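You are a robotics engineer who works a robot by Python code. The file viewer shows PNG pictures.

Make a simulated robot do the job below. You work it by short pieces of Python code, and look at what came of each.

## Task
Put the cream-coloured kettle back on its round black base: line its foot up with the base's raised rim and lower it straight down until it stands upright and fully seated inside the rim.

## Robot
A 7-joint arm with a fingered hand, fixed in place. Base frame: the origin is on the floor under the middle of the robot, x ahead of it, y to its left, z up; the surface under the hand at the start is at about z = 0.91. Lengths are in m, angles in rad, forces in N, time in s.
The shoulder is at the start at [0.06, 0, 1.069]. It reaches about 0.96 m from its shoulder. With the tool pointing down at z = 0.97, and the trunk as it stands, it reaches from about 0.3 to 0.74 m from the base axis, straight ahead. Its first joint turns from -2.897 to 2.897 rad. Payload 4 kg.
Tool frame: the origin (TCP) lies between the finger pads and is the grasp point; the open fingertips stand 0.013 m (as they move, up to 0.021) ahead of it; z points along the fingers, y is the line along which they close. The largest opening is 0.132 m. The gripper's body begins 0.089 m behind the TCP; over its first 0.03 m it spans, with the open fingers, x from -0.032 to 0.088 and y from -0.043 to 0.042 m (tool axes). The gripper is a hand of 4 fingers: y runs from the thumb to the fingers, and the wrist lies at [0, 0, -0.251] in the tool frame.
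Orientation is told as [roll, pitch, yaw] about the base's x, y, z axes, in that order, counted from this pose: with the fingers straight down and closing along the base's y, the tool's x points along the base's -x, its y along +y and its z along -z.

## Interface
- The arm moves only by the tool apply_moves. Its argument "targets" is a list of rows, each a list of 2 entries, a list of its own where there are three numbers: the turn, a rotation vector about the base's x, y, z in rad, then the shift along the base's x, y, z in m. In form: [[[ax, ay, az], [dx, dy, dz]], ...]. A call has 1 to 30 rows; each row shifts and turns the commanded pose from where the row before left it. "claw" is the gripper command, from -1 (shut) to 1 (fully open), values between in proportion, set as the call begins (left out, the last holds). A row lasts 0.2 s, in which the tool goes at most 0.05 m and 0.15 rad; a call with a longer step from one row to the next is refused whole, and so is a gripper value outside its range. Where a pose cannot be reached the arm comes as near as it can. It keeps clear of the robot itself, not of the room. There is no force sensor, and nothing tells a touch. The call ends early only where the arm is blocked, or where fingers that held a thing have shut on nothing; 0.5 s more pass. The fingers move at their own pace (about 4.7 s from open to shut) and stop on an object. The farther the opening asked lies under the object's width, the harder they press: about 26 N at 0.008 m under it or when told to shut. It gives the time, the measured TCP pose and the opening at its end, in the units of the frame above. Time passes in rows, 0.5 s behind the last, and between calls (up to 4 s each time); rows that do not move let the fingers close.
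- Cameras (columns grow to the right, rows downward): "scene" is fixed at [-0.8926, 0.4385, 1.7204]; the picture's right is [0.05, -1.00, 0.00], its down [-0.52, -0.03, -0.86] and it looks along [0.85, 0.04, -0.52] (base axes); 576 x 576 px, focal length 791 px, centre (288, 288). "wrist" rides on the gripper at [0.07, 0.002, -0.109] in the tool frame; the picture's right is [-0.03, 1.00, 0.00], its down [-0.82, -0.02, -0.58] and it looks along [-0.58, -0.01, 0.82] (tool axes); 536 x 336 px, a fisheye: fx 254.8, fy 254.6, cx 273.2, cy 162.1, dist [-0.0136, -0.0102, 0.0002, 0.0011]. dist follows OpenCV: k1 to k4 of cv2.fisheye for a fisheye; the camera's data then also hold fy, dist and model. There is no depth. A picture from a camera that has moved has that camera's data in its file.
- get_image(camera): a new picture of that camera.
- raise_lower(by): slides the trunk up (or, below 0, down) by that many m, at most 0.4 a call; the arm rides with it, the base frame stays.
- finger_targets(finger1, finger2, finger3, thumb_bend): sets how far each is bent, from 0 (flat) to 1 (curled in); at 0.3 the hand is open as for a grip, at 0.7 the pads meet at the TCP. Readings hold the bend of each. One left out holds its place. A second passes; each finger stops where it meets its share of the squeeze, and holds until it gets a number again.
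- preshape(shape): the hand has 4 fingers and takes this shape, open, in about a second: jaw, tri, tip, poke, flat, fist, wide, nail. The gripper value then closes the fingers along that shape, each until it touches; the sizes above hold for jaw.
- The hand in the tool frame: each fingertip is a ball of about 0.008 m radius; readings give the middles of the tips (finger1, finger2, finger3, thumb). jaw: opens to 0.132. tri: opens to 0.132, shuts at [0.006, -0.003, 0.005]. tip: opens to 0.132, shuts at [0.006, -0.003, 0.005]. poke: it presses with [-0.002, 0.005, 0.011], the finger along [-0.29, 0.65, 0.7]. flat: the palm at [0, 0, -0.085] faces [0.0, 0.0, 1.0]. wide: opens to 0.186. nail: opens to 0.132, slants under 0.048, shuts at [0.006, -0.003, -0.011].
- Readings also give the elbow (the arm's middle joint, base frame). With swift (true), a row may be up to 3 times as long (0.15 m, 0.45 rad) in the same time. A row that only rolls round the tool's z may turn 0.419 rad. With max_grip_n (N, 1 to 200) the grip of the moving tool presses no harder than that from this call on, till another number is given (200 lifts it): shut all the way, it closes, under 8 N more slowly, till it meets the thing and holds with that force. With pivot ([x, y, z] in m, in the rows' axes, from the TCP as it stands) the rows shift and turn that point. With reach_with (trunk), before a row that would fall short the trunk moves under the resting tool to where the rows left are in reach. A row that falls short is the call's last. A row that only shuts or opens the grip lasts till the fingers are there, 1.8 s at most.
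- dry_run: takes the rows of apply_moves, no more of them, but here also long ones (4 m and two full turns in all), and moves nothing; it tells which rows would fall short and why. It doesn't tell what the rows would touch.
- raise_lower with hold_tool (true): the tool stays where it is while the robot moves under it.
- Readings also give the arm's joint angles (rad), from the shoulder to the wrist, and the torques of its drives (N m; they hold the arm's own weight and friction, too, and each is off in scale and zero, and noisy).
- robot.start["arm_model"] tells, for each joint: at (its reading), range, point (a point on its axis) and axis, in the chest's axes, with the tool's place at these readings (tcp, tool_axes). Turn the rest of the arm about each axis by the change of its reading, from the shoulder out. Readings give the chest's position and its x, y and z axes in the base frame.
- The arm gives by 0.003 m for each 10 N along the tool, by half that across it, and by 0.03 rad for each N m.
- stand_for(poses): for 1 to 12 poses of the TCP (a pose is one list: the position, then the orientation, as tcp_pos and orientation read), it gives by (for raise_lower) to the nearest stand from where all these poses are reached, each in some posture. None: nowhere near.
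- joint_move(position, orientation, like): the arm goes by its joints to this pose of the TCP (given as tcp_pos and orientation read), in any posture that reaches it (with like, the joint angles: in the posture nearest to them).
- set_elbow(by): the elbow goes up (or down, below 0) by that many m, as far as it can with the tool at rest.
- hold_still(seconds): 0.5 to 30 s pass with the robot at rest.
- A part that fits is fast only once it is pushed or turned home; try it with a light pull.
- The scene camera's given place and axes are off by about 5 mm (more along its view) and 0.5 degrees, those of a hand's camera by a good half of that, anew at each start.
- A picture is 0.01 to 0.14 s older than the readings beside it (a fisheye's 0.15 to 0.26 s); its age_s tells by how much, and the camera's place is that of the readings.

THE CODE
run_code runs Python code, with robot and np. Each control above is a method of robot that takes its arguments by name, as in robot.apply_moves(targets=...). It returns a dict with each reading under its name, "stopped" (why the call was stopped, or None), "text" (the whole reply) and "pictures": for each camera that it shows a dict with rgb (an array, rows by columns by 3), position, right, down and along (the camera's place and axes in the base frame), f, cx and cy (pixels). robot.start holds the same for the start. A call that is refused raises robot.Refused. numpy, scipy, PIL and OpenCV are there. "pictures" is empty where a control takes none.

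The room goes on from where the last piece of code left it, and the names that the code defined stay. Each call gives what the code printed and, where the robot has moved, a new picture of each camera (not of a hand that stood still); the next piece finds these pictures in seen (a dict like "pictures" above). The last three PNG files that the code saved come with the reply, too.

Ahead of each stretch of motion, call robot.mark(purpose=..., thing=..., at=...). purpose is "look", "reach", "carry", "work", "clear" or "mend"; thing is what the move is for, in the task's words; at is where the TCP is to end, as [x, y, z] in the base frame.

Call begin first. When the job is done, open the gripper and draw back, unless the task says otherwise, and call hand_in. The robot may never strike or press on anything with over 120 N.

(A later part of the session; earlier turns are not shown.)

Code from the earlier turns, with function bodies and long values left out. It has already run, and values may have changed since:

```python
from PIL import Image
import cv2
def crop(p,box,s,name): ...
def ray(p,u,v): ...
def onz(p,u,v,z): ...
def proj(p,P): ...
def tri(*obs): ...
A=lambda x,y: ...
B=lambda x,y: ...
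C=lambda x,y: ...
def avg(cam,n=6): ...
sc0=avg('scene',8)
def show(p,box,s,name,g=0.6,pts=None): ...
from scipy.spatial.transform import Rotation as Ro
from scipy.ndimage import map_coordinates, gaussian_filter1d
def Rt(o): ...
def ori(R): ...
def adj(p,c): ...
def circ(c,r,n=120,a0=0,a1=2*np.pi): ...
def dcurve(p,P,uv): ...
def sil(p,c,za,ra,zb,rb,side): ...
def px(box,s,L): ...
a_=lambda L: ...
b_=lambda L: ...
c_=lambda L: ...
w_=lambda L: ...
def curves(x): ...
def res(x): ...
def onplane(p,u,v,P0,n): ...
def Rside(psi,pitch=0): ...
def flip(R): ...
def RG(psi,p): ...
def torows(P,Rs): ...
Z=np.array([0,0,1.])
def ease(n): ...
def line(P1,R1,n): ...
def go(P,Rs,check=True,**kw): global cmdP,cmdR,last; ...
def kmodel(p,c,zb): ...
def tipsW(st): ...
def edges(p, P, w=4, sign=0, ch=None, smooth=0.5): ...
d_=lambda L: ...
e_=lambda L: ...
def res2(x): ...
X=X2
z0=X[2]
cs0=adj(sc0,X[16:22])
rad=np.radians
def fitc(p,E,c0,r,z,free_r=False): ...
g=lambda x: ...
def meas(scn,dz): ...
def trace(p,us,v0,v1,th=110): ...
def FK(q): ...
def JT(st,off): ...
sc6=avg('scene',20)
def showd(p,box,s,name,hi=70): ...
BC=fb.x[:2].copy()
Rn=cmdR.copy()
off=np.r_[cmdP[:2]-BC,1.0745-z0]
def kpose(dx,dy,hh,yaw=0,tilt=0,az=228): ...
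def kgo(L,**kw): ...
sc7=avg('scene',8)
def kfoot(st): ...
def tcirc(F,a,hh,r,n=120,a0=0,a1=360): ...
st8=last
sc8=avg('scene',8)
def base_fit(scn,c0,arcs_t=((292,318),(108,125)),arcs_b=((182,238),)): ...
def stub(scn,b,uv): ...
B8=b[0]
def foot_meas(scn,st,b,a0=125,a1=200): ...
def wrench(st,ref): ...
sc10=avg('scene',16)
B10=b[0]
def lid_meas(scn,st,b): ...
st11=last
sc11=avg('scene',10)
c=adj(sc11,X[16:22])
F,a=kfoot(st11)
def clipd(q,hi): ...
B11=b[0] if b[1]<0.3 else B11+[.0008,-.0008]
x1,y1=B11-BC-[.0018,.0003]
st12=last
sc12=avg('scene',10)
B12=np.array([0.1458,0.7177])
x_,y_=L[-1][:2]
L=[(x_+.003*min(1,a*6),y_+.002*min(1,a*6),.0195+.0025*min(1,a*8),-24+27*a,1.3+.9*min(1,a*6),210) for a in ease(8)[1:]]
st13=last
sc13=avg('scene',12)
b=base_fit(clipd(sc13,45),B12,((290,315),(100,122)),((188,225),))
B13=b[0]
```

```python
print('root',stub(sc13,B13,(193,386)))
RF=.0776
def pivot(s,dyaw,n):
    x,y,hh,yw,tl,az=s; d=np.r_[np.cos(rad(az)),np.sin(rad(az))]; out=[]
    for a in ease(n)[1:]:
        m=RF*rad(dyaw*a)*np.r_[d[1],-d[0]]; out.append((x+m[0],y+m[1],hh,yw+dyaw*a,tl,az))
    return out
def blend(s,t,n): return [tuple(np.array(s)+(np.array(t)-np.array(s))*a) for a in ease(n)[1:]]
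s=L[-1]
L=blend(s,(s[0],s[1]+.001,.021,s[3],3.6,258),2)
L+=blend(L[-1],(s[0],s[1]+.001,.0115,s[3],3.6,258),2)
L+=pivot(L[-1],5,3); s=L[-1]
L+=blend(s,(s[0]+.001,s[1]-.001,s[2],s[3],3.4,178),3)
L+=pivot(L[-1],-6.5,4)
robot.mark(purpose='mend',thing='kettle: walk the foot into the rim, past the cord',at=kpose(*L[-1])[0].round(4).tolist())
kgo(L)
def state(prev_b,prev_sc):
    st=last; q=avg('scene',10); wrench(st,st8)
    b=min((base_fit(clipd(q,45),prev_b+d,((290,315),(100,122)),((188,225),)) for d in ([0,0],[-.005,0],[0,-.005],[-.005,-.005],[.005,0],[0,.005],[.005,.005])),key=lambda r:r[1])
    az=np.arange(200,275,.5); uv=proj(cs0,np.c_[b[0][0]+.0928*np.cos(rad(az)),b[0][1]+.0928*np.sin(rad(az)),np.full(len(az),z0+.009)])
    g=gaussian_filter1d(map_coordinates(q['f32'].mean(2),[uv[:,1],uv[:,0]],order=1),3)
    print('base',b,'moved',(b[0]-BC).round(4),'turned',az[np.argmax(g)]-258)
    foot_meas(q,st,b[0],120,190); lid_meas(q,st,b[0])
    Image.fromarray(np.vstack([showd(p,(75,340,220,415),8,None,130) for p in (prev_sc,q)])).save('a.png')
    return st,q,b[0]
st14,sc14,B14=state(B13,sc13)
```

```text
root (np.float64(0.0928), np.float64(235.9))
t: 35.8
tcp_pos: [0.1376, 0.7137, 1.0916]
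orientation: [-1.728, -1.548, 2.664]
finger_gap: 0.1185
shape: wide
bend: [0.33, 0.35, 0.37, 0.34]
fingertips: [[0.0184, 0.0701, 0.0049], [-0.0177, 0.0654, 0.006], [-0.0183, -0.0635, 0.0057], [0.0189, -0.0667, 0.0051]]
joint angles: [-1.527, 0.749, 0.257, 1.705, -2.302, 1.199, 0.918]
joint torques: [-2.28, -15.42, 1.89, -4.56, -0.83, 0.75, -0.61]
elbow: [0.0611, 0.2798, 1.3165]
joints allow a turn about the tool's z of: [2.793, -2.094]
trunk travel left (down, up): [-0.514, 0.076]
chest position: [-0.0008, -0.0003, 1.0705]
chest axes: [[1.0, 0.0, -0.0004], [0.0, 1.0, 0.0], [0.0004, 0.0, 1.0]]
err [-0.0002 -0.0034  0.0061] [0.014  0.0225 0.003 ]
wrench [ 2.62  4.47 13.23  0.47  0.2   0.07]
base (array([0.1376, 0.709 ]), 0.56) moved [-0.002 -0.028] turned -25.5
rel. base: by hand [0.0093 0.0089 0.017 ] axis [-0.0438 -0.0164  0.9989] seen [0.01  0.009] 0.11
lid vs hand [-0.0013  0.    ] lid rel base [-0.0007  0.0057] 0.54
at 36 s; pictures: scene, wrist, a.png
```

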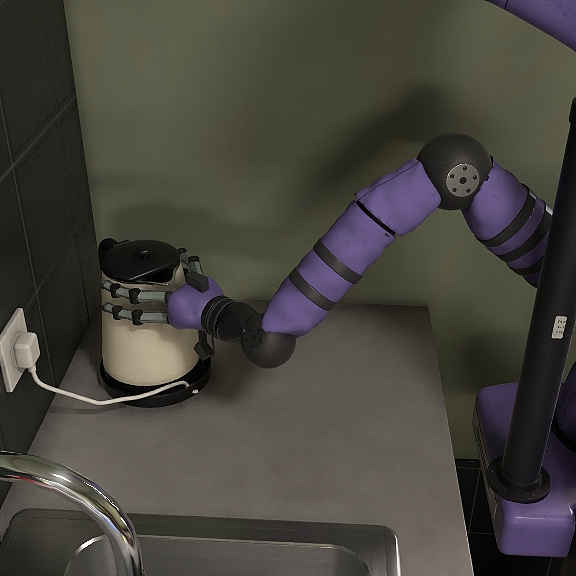

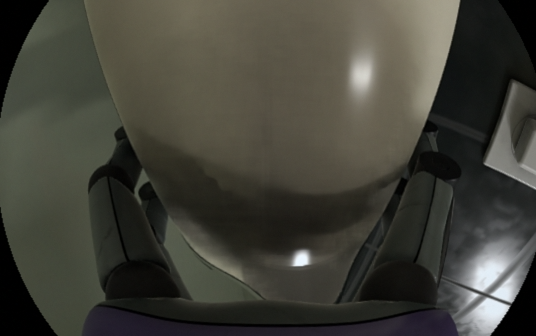

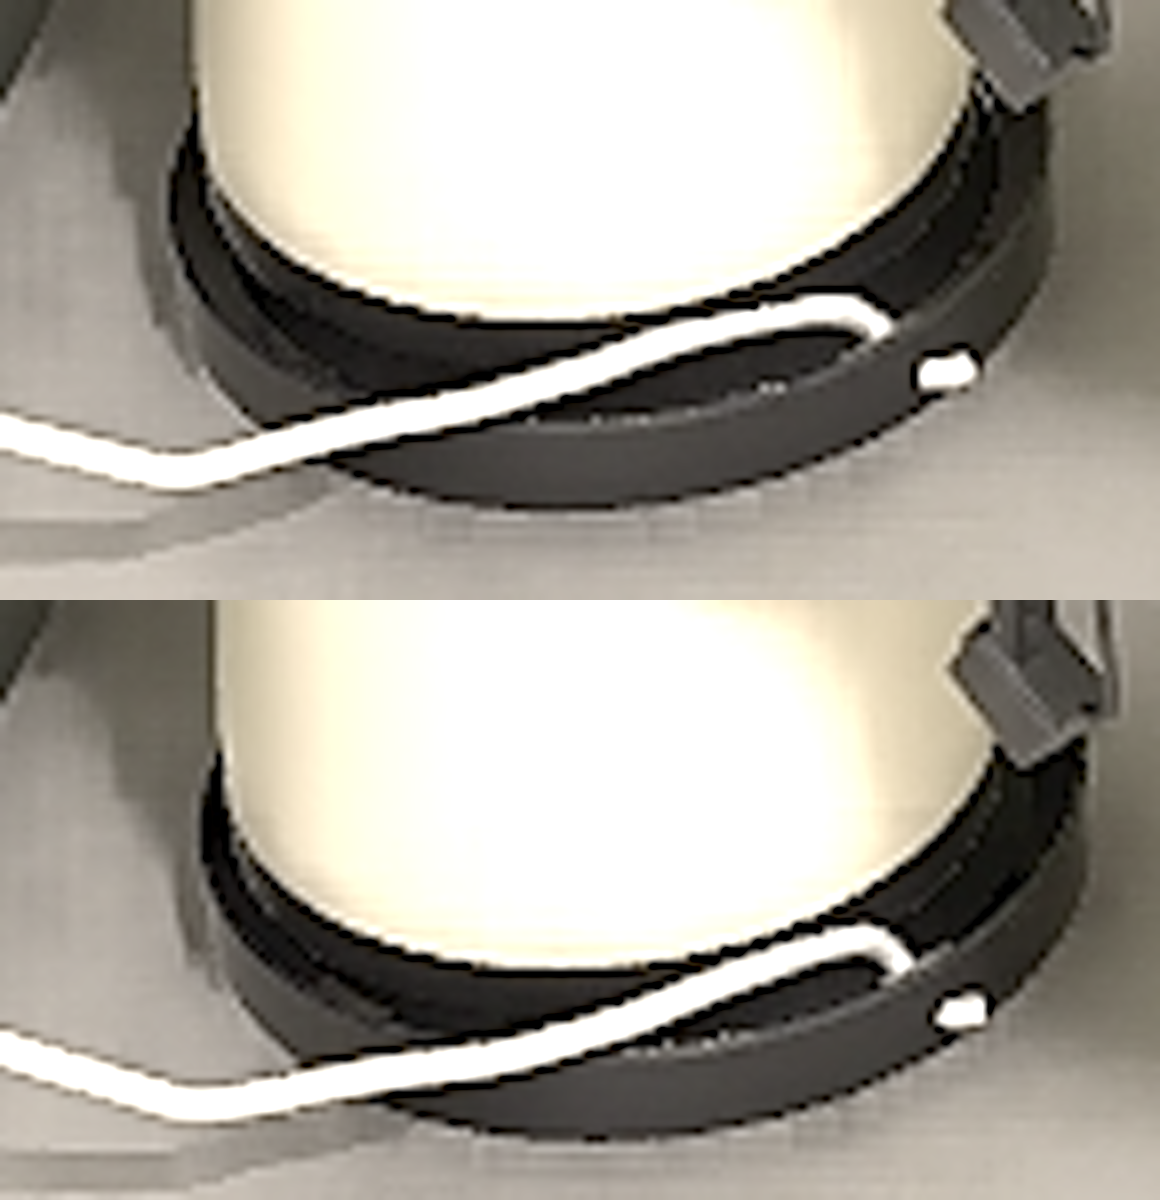

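```python
def kpose(dx,dy,hh,yaw=0,tilt=0,az=228,N=0):
    d=np.r_[np.cos(rad(az)),np.sin(rad(az)),0]; ax=np.cross(Z,d); Q=(Ro.from_rotvec(rad(tilt)*ax)*Ro.from_rotvec(rad(yaw)*Z)).as_matrix()
    R=Q@Rn; M=N*RF*ax; ex=.058*(M@R[:,2])*R[:,2]+.03*(M@R[:,1])*R[:,1]
    return np.r_[BC[0]+dx,BC[1]+dy,z0+hh]+Q@off,Ro.from_rotvec(ex).as_matrix()@R
def roll(s,dyaw,az1,n,tl1=None):
    x,y,hh,yw,tl,az,N=s; out=[]; e=ease(n); tl1=tl if tl1 is None else tl1
    for a0,a in zip(e[:-1],e[1:]):
        am=rad(az+(az1-az)*(a0+a)/2); m=RF*rad(dyaw*(a-a0))*np.r_[np.sin(am),-np.cos(am)]; x+=m[0];y+=m[1]
        out.append((x,y,hh+RF*rad(tl1-tl)*a,yw+dyaw*a,tl+(tl1-tl)*a,az+(az1-az)*a,N))
    return out
s=tuple(L[-1])+(0,); print(np.round(s,4))
L=blend(s,(.0062,-.0193,.0148,s[3],5,152,13),4)
L+=roll(L[-1],-8,186,7,4.3)
robot.mark(purpose='mend',thing='kettle: walk the foot into the rim, past the cord',at=kpose(*L[-1])[0].round(4).tolist())
kgo(L)
st15,sc15,B15=state(B14,sc14)
```

```text
[ 1.09e-02 -1.94e-02  1.15e-02  1.50e+00  3.40e+00  1.78e+02  0.00e+00]
t: 38.5
tcp_pos: [0.1263, 0.7041, 1.0943]
orientation: [-2.317, -1.499, 3.112]
finger_gap: 0.1185
shape: wide
bend: [0.32, 0.35, 0.37, 0.34]
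fingertips: [[0.0184, 0.0701, 0.0049], [-0.0177, 0.0654, 0.006], [-0.0183, -0.0635, 0.0057], [0.0189, -0.0667, 0.0051]]
joint angles: [-1.604, 0.801, 0.248, 1.628, -2.162, 1.346, 0.82]
joint torques: [-1.63, -16.0, 1.26, -4.4, -0.79, 0.82, -0.78]
elbow: [0.0384, 0.2908, 1.3009]
joints allow a turn about the tool's z of: [2.793, -2.094]
trunk travel left (down, up): [-0.514, 0.076]
chest position: [-0.0009, -0.0003, 1.0705]
chest axes: [[1.0, 0.0, -0.0003], [0.0, 1.0, 0.0], [0.0003, 0.0, 1.0]]
err [-0.0022 -0.0015  0.0066] [0.0193 0.0262 0.0022]
wrench [ 1.34  2.44 14.41  0.61  0.23 -0.06]
base (array([0.133 , 0.7006]), 0.5) moved [-0.0066 -0.0364] turned -31.5
rel. base: by hand [0.0116 0.0081 0.0205] axis [-0.0988 -0.0212  0.9949] seen [0.012  0.0074] 0.09
lid vs hand [-0.0009 -0.0003] lid rel base [-0.0088  0.0036] 0.18
at 39 s; pictures: scene, wrist, a.png
```

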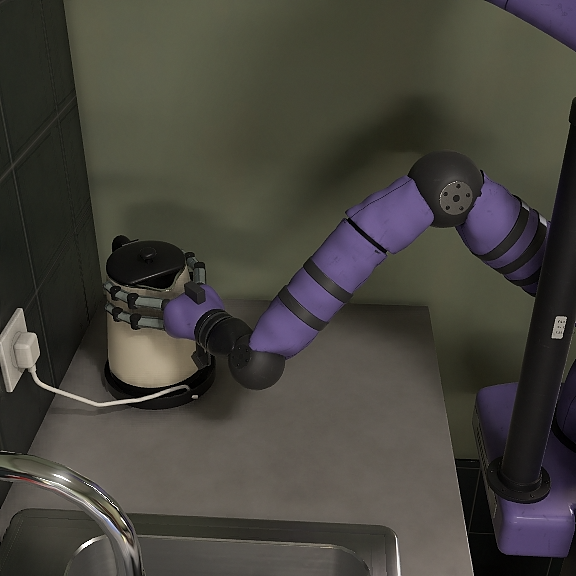

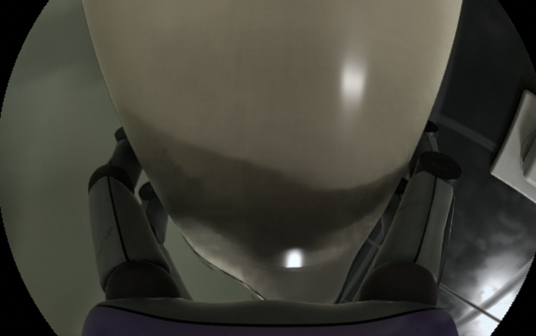

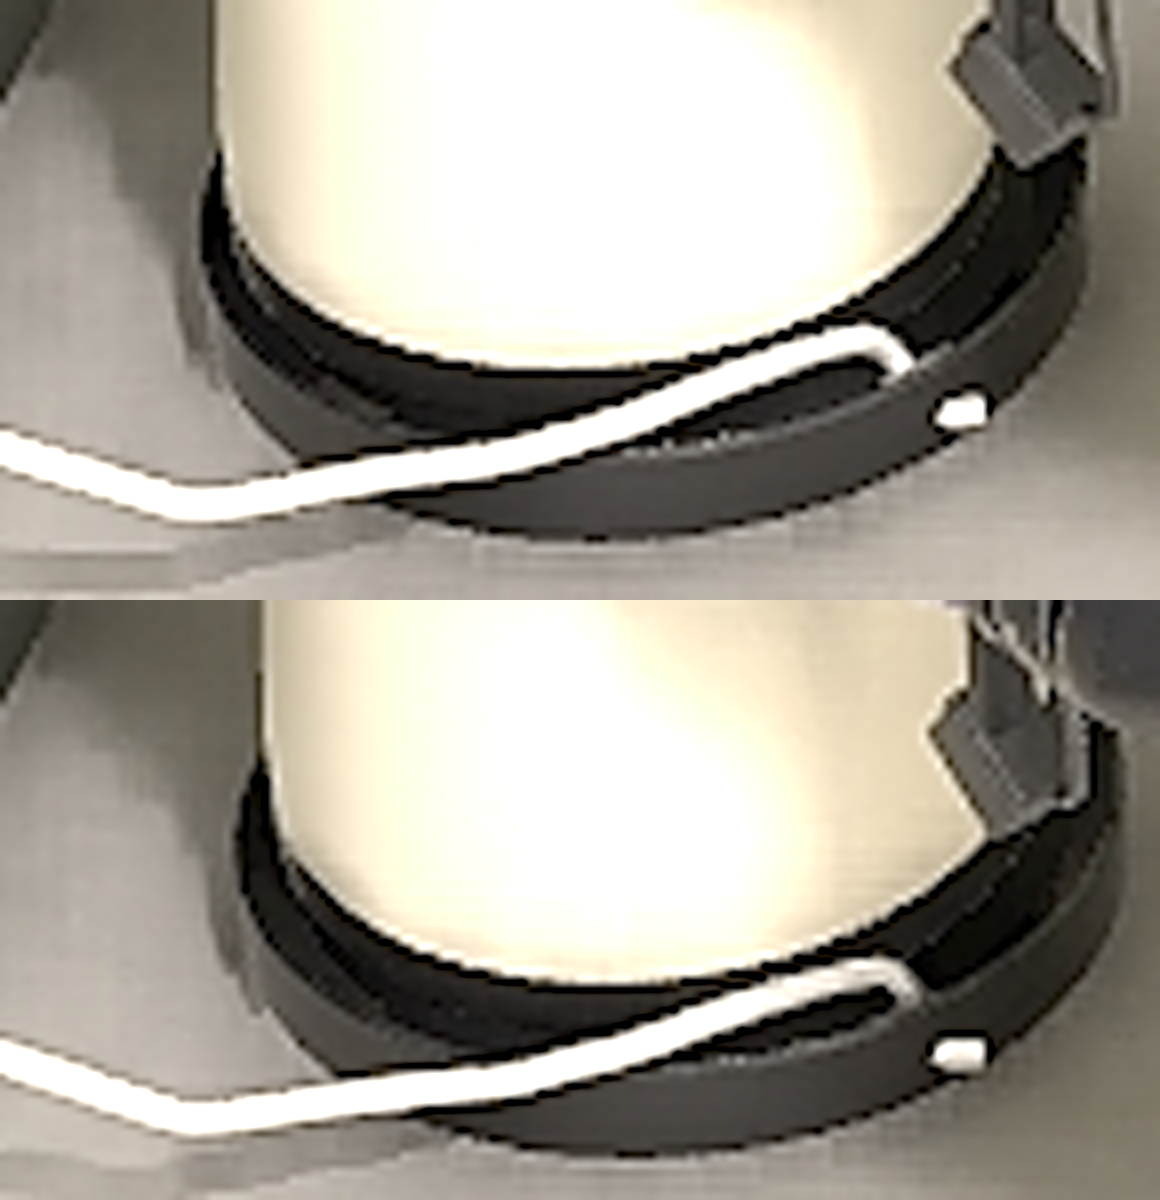

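```python
hook=np.array([[0.1202,0.6466,0.9233],[0.119,0.655,0.928],[0.1175,0.665,0.9337],[0.1162,0.6706,0.9367],[0.116,0.6731,0.9376]])
hook=np.c_[hook[:,:2]-BC,hook[:,2]]
def rot2(P,b,a):
    Q=P@Ro.from_rotvec(rad(a)*Z).as_matrix().T; return Q+np.r_[b,0]
rows=[]
sc15=avg('scene',12)
for q,b_0,an in ((sc0,BC,0),(sc6,BC,-.8),(sc7,BC+[-.0016,.001],-2.7),(sc8,B8,-5.8),(sc10,B10,-5.6),(sc13,B13,-22),(sc14,B14,-25.5),(sc15,B15,-31.5)):
    Hh=rot2(hook,b_0,an); u,v=proj(cs0,Hh[0])[0]; s_=12; M=np.array([[1/s_,0,u-42],[0,1/s_,v-18]])
    a=cv2.warpAffine(q['f32'],M,(600,300),flags=cv2.INTER_CUBIC|cv2.WARP_INVERSE_MAP); a=(255*np.clip(a/210,0,1)**.5).astype(np.uint8).copy()
    for uu,vv in proj(cs0,Hh): cv2.circle(a,(int((uu-u+42)*s_),int((vv-v+18)*s_)),3,(255,0,0),-1)
    rows.append(a)
Image.fromarray(np.vstack([np.hstack(rows[i:i+2]) for i in (0,2,4,6)])).save('a.png')
Image.fromarray(np.vstack([showd(q,(0,325,220,425),5,None,220) for q in (sc0,sc10,sc15)])).save('b.png')
```

```text
at 39 s; pictures: a.png, b.png
```

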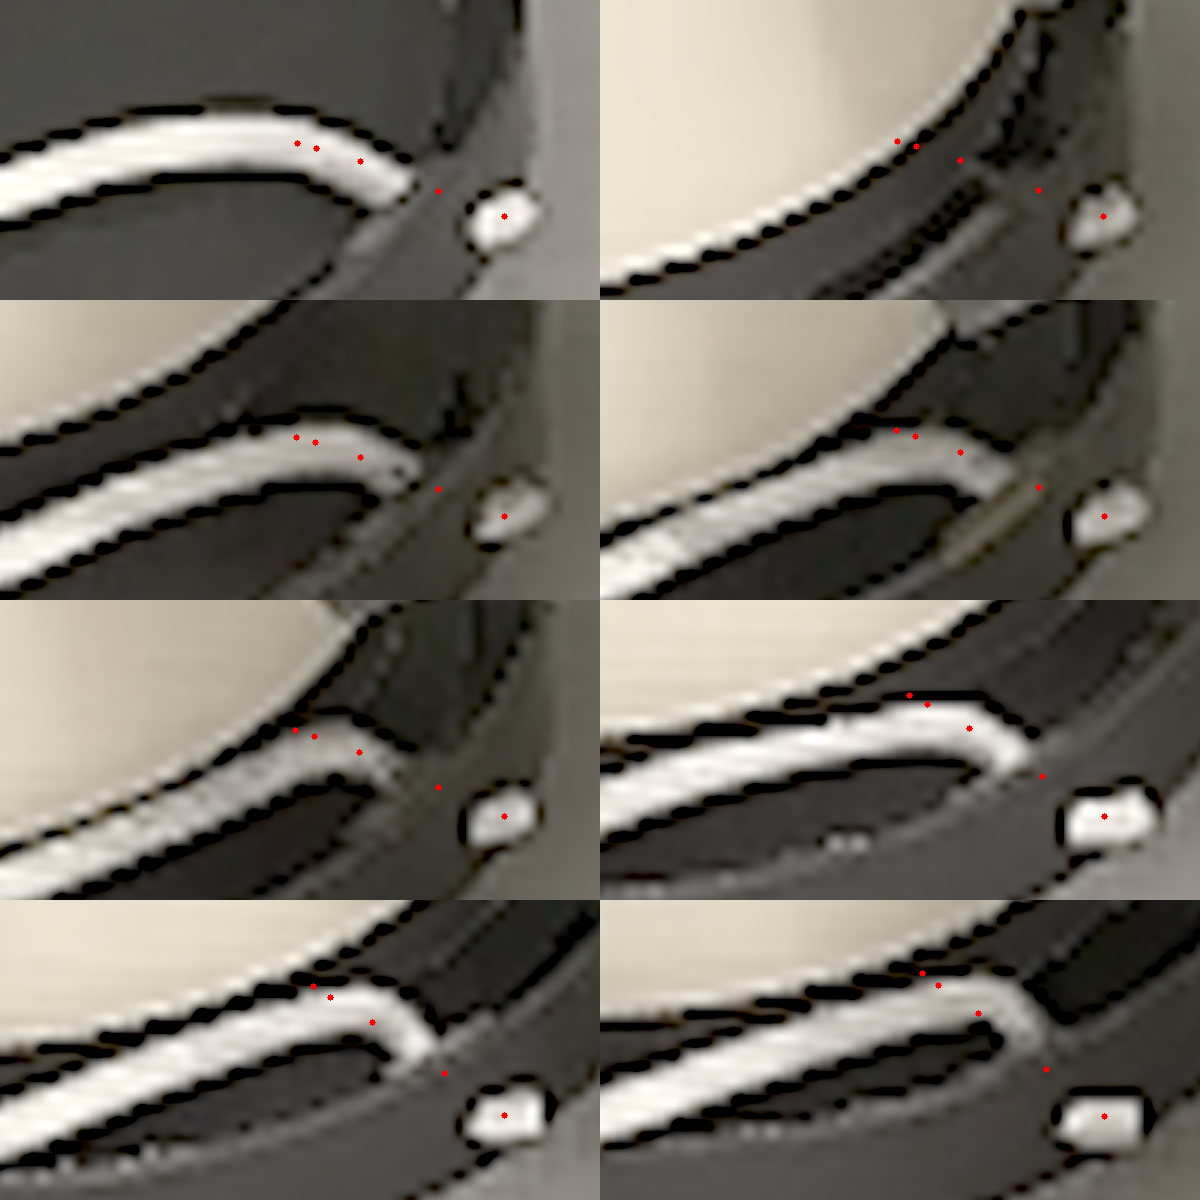

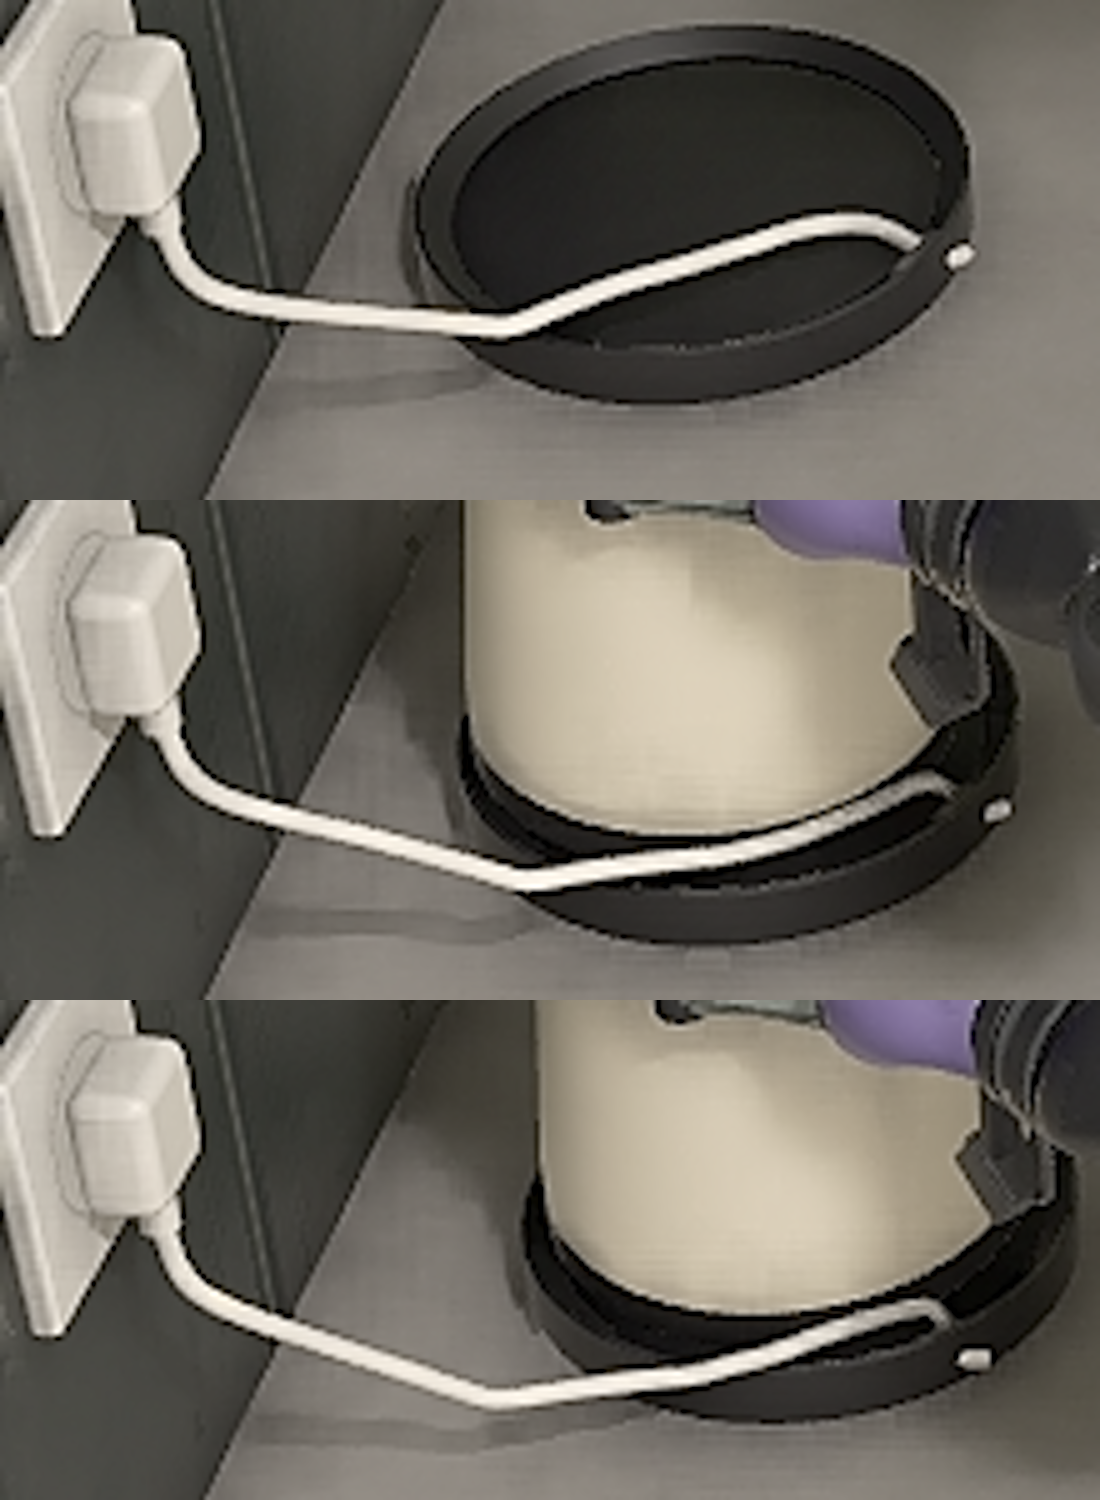

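```python
s=tuple(L[-1]); print(np.round(s,4))
L=blend(s,(s[0],s[1],.0148,s[3],4.5,274,10),6); s=L[-1]
dv=np.r_[np.cos(rad(297)),np.sin(rad(297))]
L+=[(s[0]+.036*a*dv[0],s[1]+.036*a*dv[1],s[2],s[3],4.5,274,10*max(0,1-a*4)) for a in ease(8)[1:]]
robot.mark(purpose='mend',thing='kettle and base: draw the cord out of the seat',at=kpose(*L[-1])[0].round(4).tolist())
kgo(L)
st16=last; sc16=avg('scene',10); wrench(st16,st8); F,a=kfoot(st16); print(F-np.r_[BC,z0],a)
Image.fromarray(np.vstack([showd(q,(0,325,260,425),5,None,200) for q in (sc15,sc16)])).save('b.png')
```

```text
[ 4.20e-03 -2.98e-02  1.39e-02 -6.50e+00  4.30e+00  1.86e+02  1.30e+01]
t: 41.8
tcp_pos: [0.1519, 0.663, 1.0956]
orientation: [1.908, -1.491, -1.117]
finger_gap: 0.1179
shape: wide
bend: [0.32, 0.35, 0.37, 0.35]
fingertips: [[0.0182, 0.0712, 0.0055], [-0.0183, 0.0663, 0.0064], [-0.0176, -0.0624, 0.006], [0.0182, -0.0661, 0.0062]]
joint angles: [-1.541, 0.703, 0.271, 1.815, -2.18, 1.36, 1.025]
joint torques: [3.39, -14.67, -2.13, -3.1, 1.12, 1.67, -0.38]
elbow: [0.0586, 0.2682, 1.3282]
joints allow a turn about the tool's z of: [2.618, -2.618]
trunk travel left (down, up): [-0.514, 0.076]
chest position: [-0.0002, 0.0004, 1.0696]
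chest axes: [[1.0, 0.0, 0.0003], [0.0, 1.0, -0.0006], [-0.0003, 0.0006, 1.0]]
err [-0.0058  0.0008  0.0068] [ 0.0132  0.0102 -0.0038]
wrench [-5.04  7.19 17.74 -0.72 -0.79  0.07]
[ 0.01349047 -0.05761037  0.02150774] [ 0.0076522  -0.09476494  0.99547027]
at 42 s; pictures: scene, wrist, b.png
```

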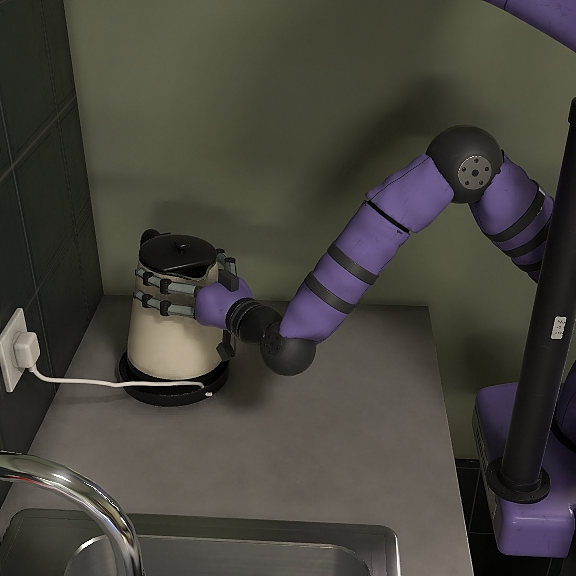

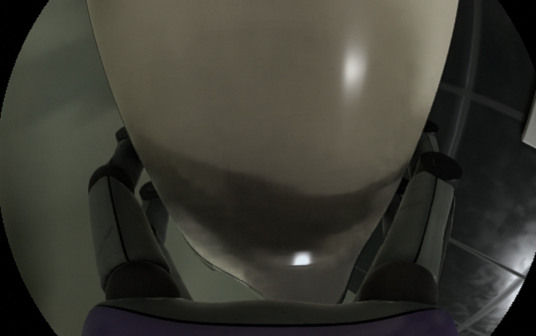

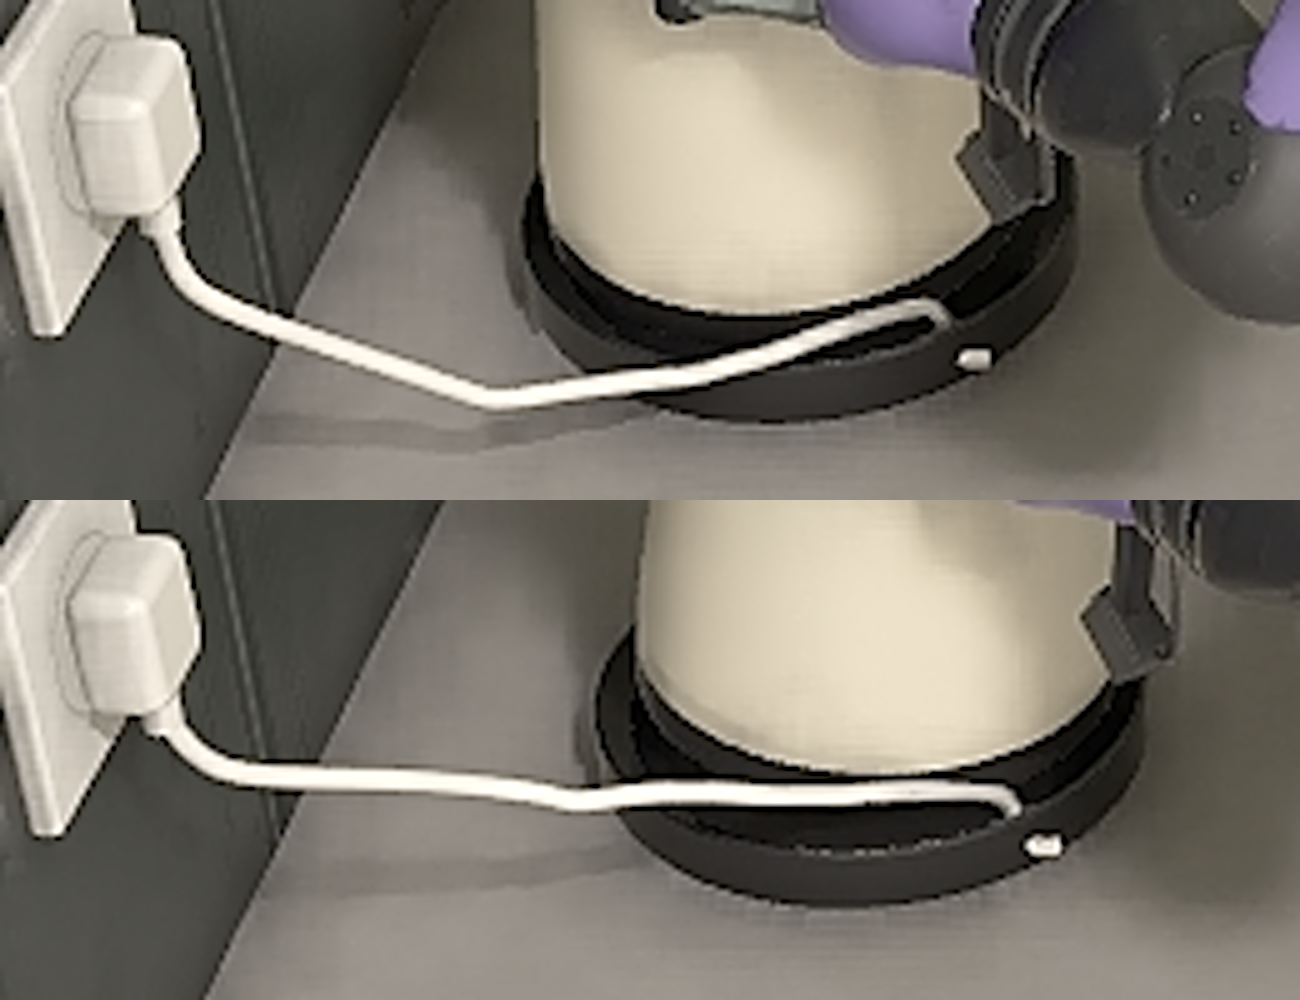

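```python
st16,sc16,B16=state(BC+[.003,-.058],sc15)
def plugchk(q):
    a=sc0['f32'][328:368,12:42].mean(2); b=q['f32'][328:368,12:42].mean(2); print('plug shift px',np.round(cv2.phaseCorrelate(a,b)[0],2))
plugchk(sc16)
c=adj(sc16,X[16:22]); F,a=kfoot(st16)
show(c,(110,345,240,415),9,'b.png',0.45,pts=[(tcirc(F,a,0,X[3]),(0,255,0)),(circ((*B16,z0+.0216),.0896),(255,0,0)),(circ((*B16,z0+.0149),.079),(0,0,255))])
```

```text
wrench [-5.04  7.19 17.74 -0.72 -0.79  0.07]
base (array([0.142 , 0.6787]), 0.44) moved [ 0.0024 -0.0583] turned -33.5
rel. base: by hand [0.0111 0.0007 0.0215] axis [ 0.0077 -0.0948  0.9955] seen [0.0133 0.0009] 0.08
lid vs hand [0.0007 0.0007] lid rel base [ 0.0133 -0.0173] 0.13
plug shift px [ 0.14 -0.1 ]
at 42 s; pictures: a.png, b.png
```

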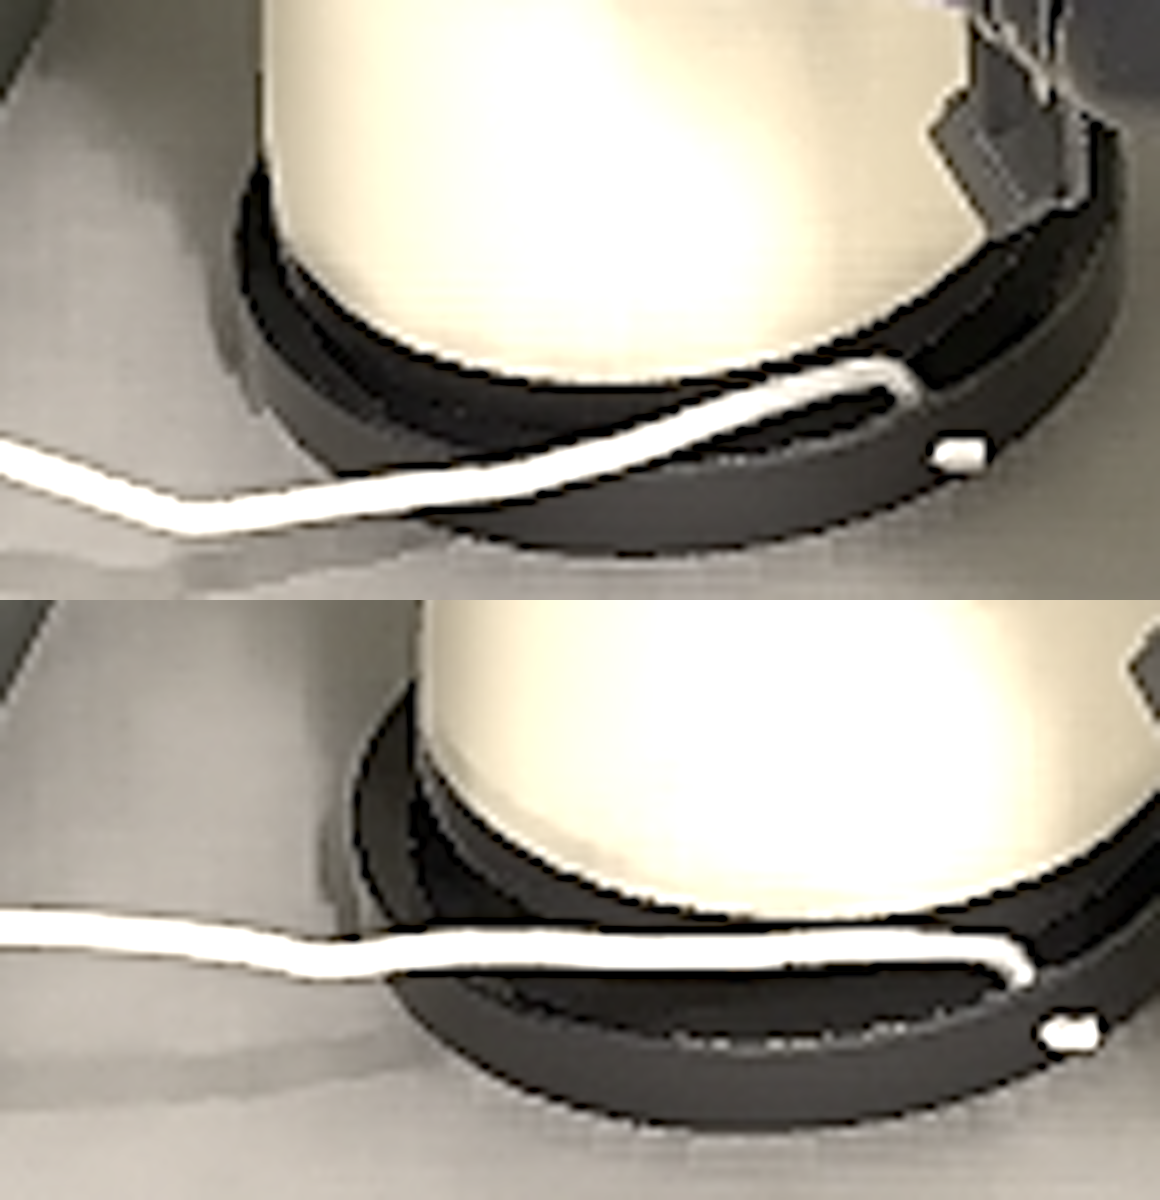

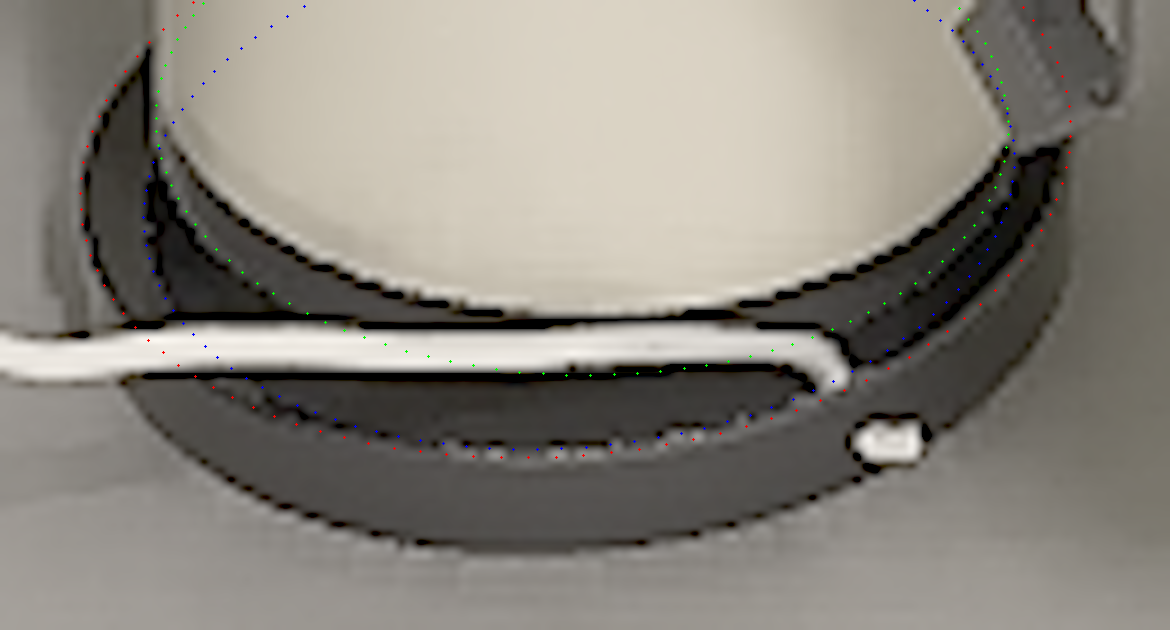

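```python
s=tuple(L[-1]); dv=np.r_[np.cos(rad(303)),np.sin(rad(303))]
L=[(s[0]+.013*a*dv[0],s[1]+.013*a*dv[1],s[2],s[3],4.5-.5*a,274,0) for a in ease(5)[1:]]
robot.mark(purpose='mend',thing='kettle and base: draw the cord out of the seat',at=kpose(*L[-1])[0].round(4).tolist())
kgo(L)
st17,sc17,B17=state(B16+[.008,-.005],sc16); plugchk(sc17)
Image.fromarray(np.vstack([showd(q,(0,325,260,425),5,None,160) for q in (sc16,sc17)])).save('a.png')
c=adj(sc17,X[16:22]); F,a=kfoot(st17)
show(c,(115,340,245,410),9,'b.png',0.45,pts=[(tcirc(F,a,0,X[3]),(0,255,0)),(circ((*B17,z0+.0216),.0896),(255,0,0))])
```

```text
t: 43.3
tcp_pos: [0.1581, 0.6537, 1.0963]
orientation: [1.884, -1.481, -1.095]
finger_gap: 0.1178
shape: wide
bend: [0.32, 0.35, 0.38, 0.35]
fingertips: [[0.0182, 0.0712, 0.0055], [-0.0183, 0.0663, 0.0064], [-0.0178, -0.0612, 0.0057], [0.0182, -0.0661, 0.0062]]
joint angles: [-1.529, 0.684, 0.269, 1.854, -2.189, 1.365, 1.056]
joint torques: [5.26, -13.62, -3.92, -1.81, 1.55, 1.55, -0.57]
elbow: [0.0619, 0.2638, 1.3355]
joints allow a turn about the tool's z of: [2.618, -2.618]
trunk travel left (down, up): [-0.514, 0.076]
chest position: [-0.0004, 0.0003, 1.0696]
chest axes: [[1.0, 0.0, 0.0005], [0.0, 1.0, -0.0006], [-0.0005, 0.0006, 1.0]]
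err [-0.0066  0.001   0.0074] [ 0.0299  0.0171 -0.0058]
wrench [-7.91e+00  7.41e+00  2.04e+01 -8.70e-01 -8.60e-01  2.00e-02]
base (array([0.1493, 0.6744]), 0.48) moved [ 0.0097 -0.0626] turned -35.0
rel. base: by hand [ 0.009  -0.003   0.0223] axis [ 0.0137 -0.1028  0.9946] seen [ 0.0112 -0.002 ] 0.09
lid vs hand [0.0005 0.001 ] lid rel base [ 0.0123 -0.0223] 0.1
plug shift px [ 0.11 -0.1 ]
at 43 s; pictures: scene, wrist, a.png, b.png
```

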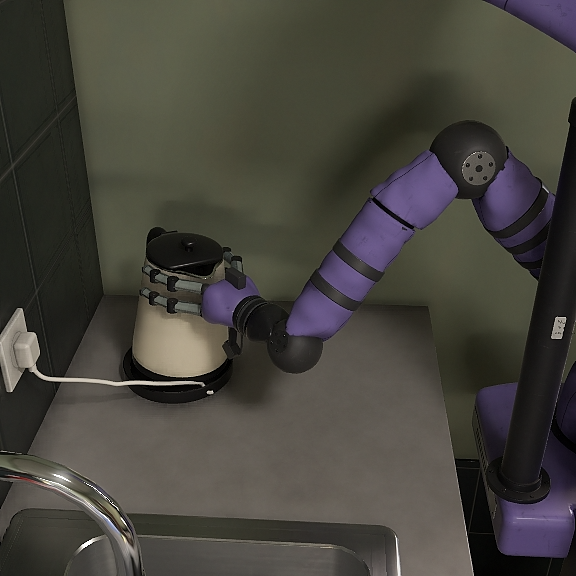

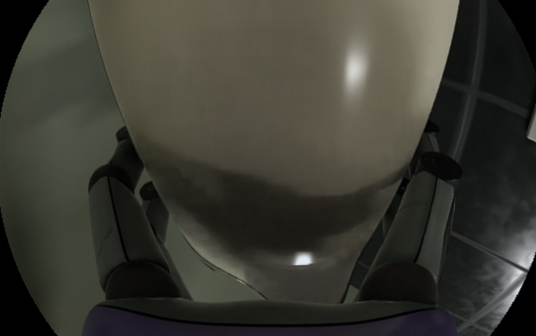

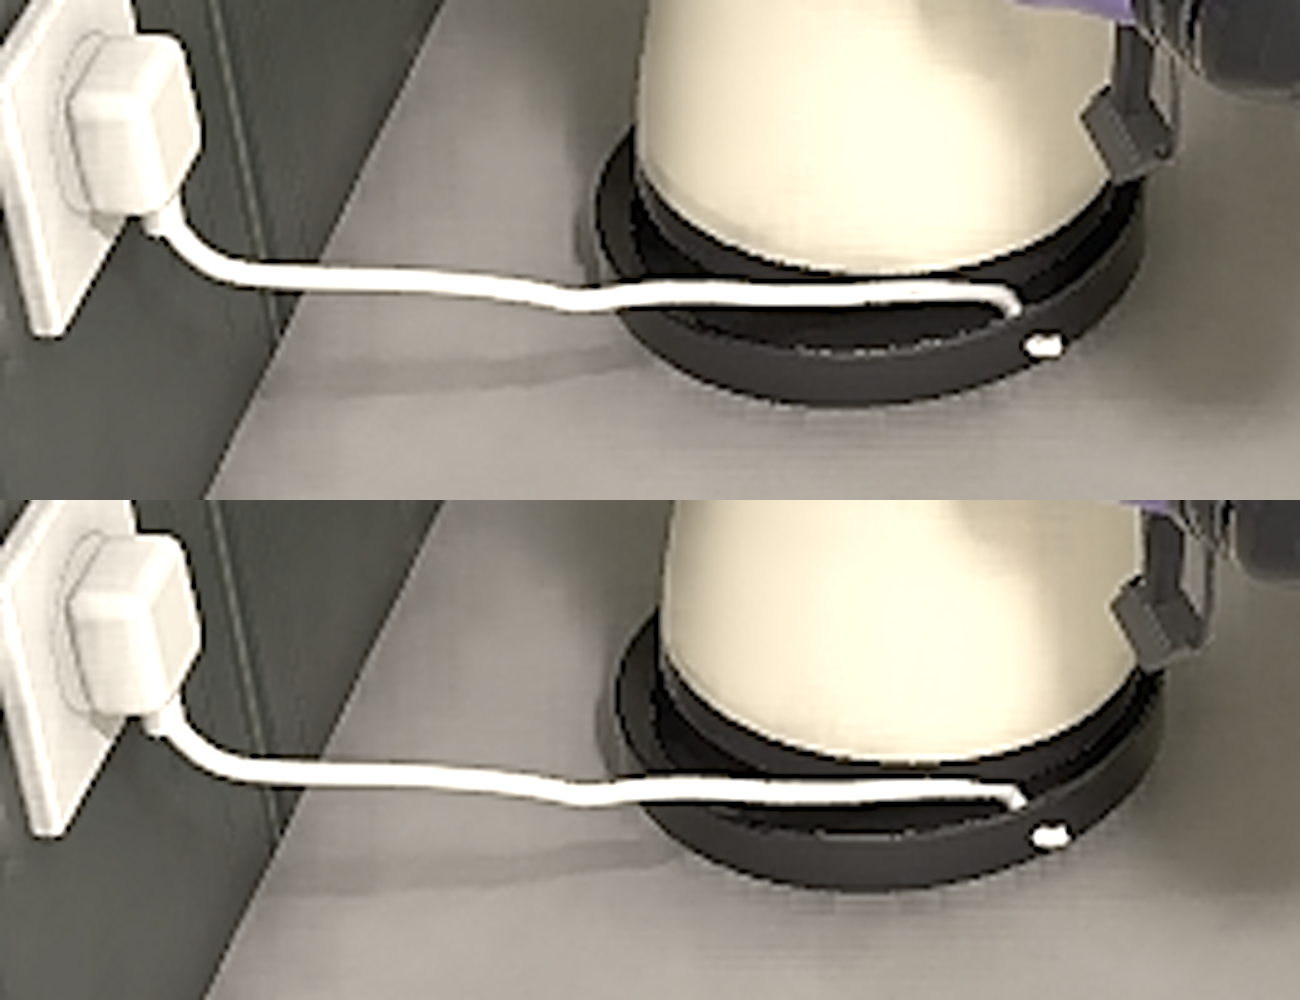

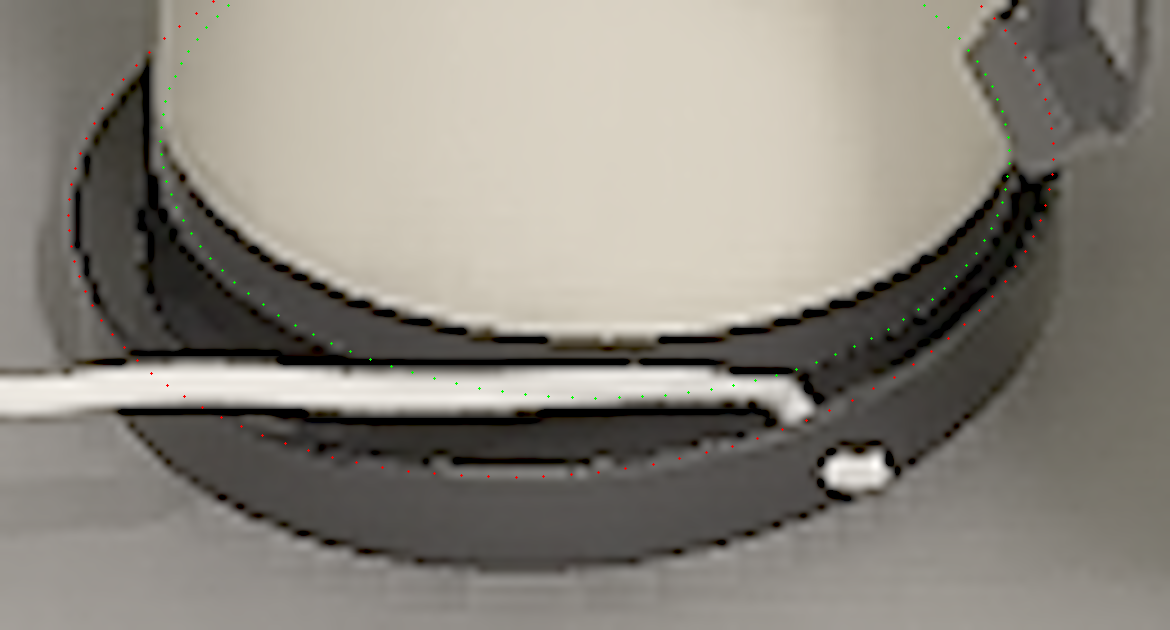

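```python
s=tuple(L[-1]); L=roll(s,7,266,6,3.0)
robot.mark(purpose='mend',thing='kettle: swing the foot to the centre of the rim',at=kpose(*L[-1])[0].round(4).tolist())
kgo(L)
st18,sc18,B18=state(B17,sc17); plugchk(sc18)
Image.fromarray(np.vstack([showd(q,(0,325,260,425),5,None,160) for q in (sc17,sc18)])).save('a.png')
c=adj(sc18,X[16:22]); F,a=kfoot(st18)
show(c,(115,340,245,410),9,'b.png',0.45,pts=[(tcirc(F,a,0,X[3]),(0,255,0)),(circ((*B18,z0+.0216),.0896),(255,0,0))])
```

```text
t: 45.0
tcp_pos: [0.153, 0.6546, 1.0946]
orientation: [2.058, -1.518, -1.158]
finger_gap: 0.1178
shape: wide
bend: [0.32, 0.35, 0.37, 0.35]
fingertips: [[0.0182, 0.0712, 0.0055], [-0.0183, 0.0663, 0.0064], [-0.0174, -0.0618, 0.0058], [0.0182, -0.0661, 0.0062]]
joint angles: [-1.508, 0.651, 0.262, 1.925, -2.306, 1.307, 1.084]
joint torques: [0.14, -14.73, 0.22, -3.02, 0.14, 0.99, -0.4]
elbow: [0.0659, 0.2531, 1.3429]
joints allow a turn about the tool's z of: [2.618, -2.269]
trunk travel left (down, up): [-0.514, 0.076]
chest position: [0.0002, 0.0004, 1.0696]
chest axes: [[1.0, 0.0, 0.0], [0.0, 1.0, -0.0007], [0.0, 0.0007, 1.0]]
err [-0.0009 -0.0005  0.0069] [ 0.018   0.0085 -0.0167]
wrench [-0.13  8.18 16.04 -0.54 -0.21  0.1 ]
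base (array([0.1478, 0.6721]), 0.46) moved [ 0.0082 -0.0649] turned -34.0
rel. base: by hand [ 0.008  -0.0041  0.0202] axis [-0.0034 -0.0743  0.9972] seen [ 0.008  -0.0037] 0.08
lid vs hand [-0.0014  0.0014] lid rel base [ 0.0059 -0.0175] 0.54
plug shift px [ 0.11 -0.19]
at 45 s; pictures: scene, wrist, a.png, b.png
```

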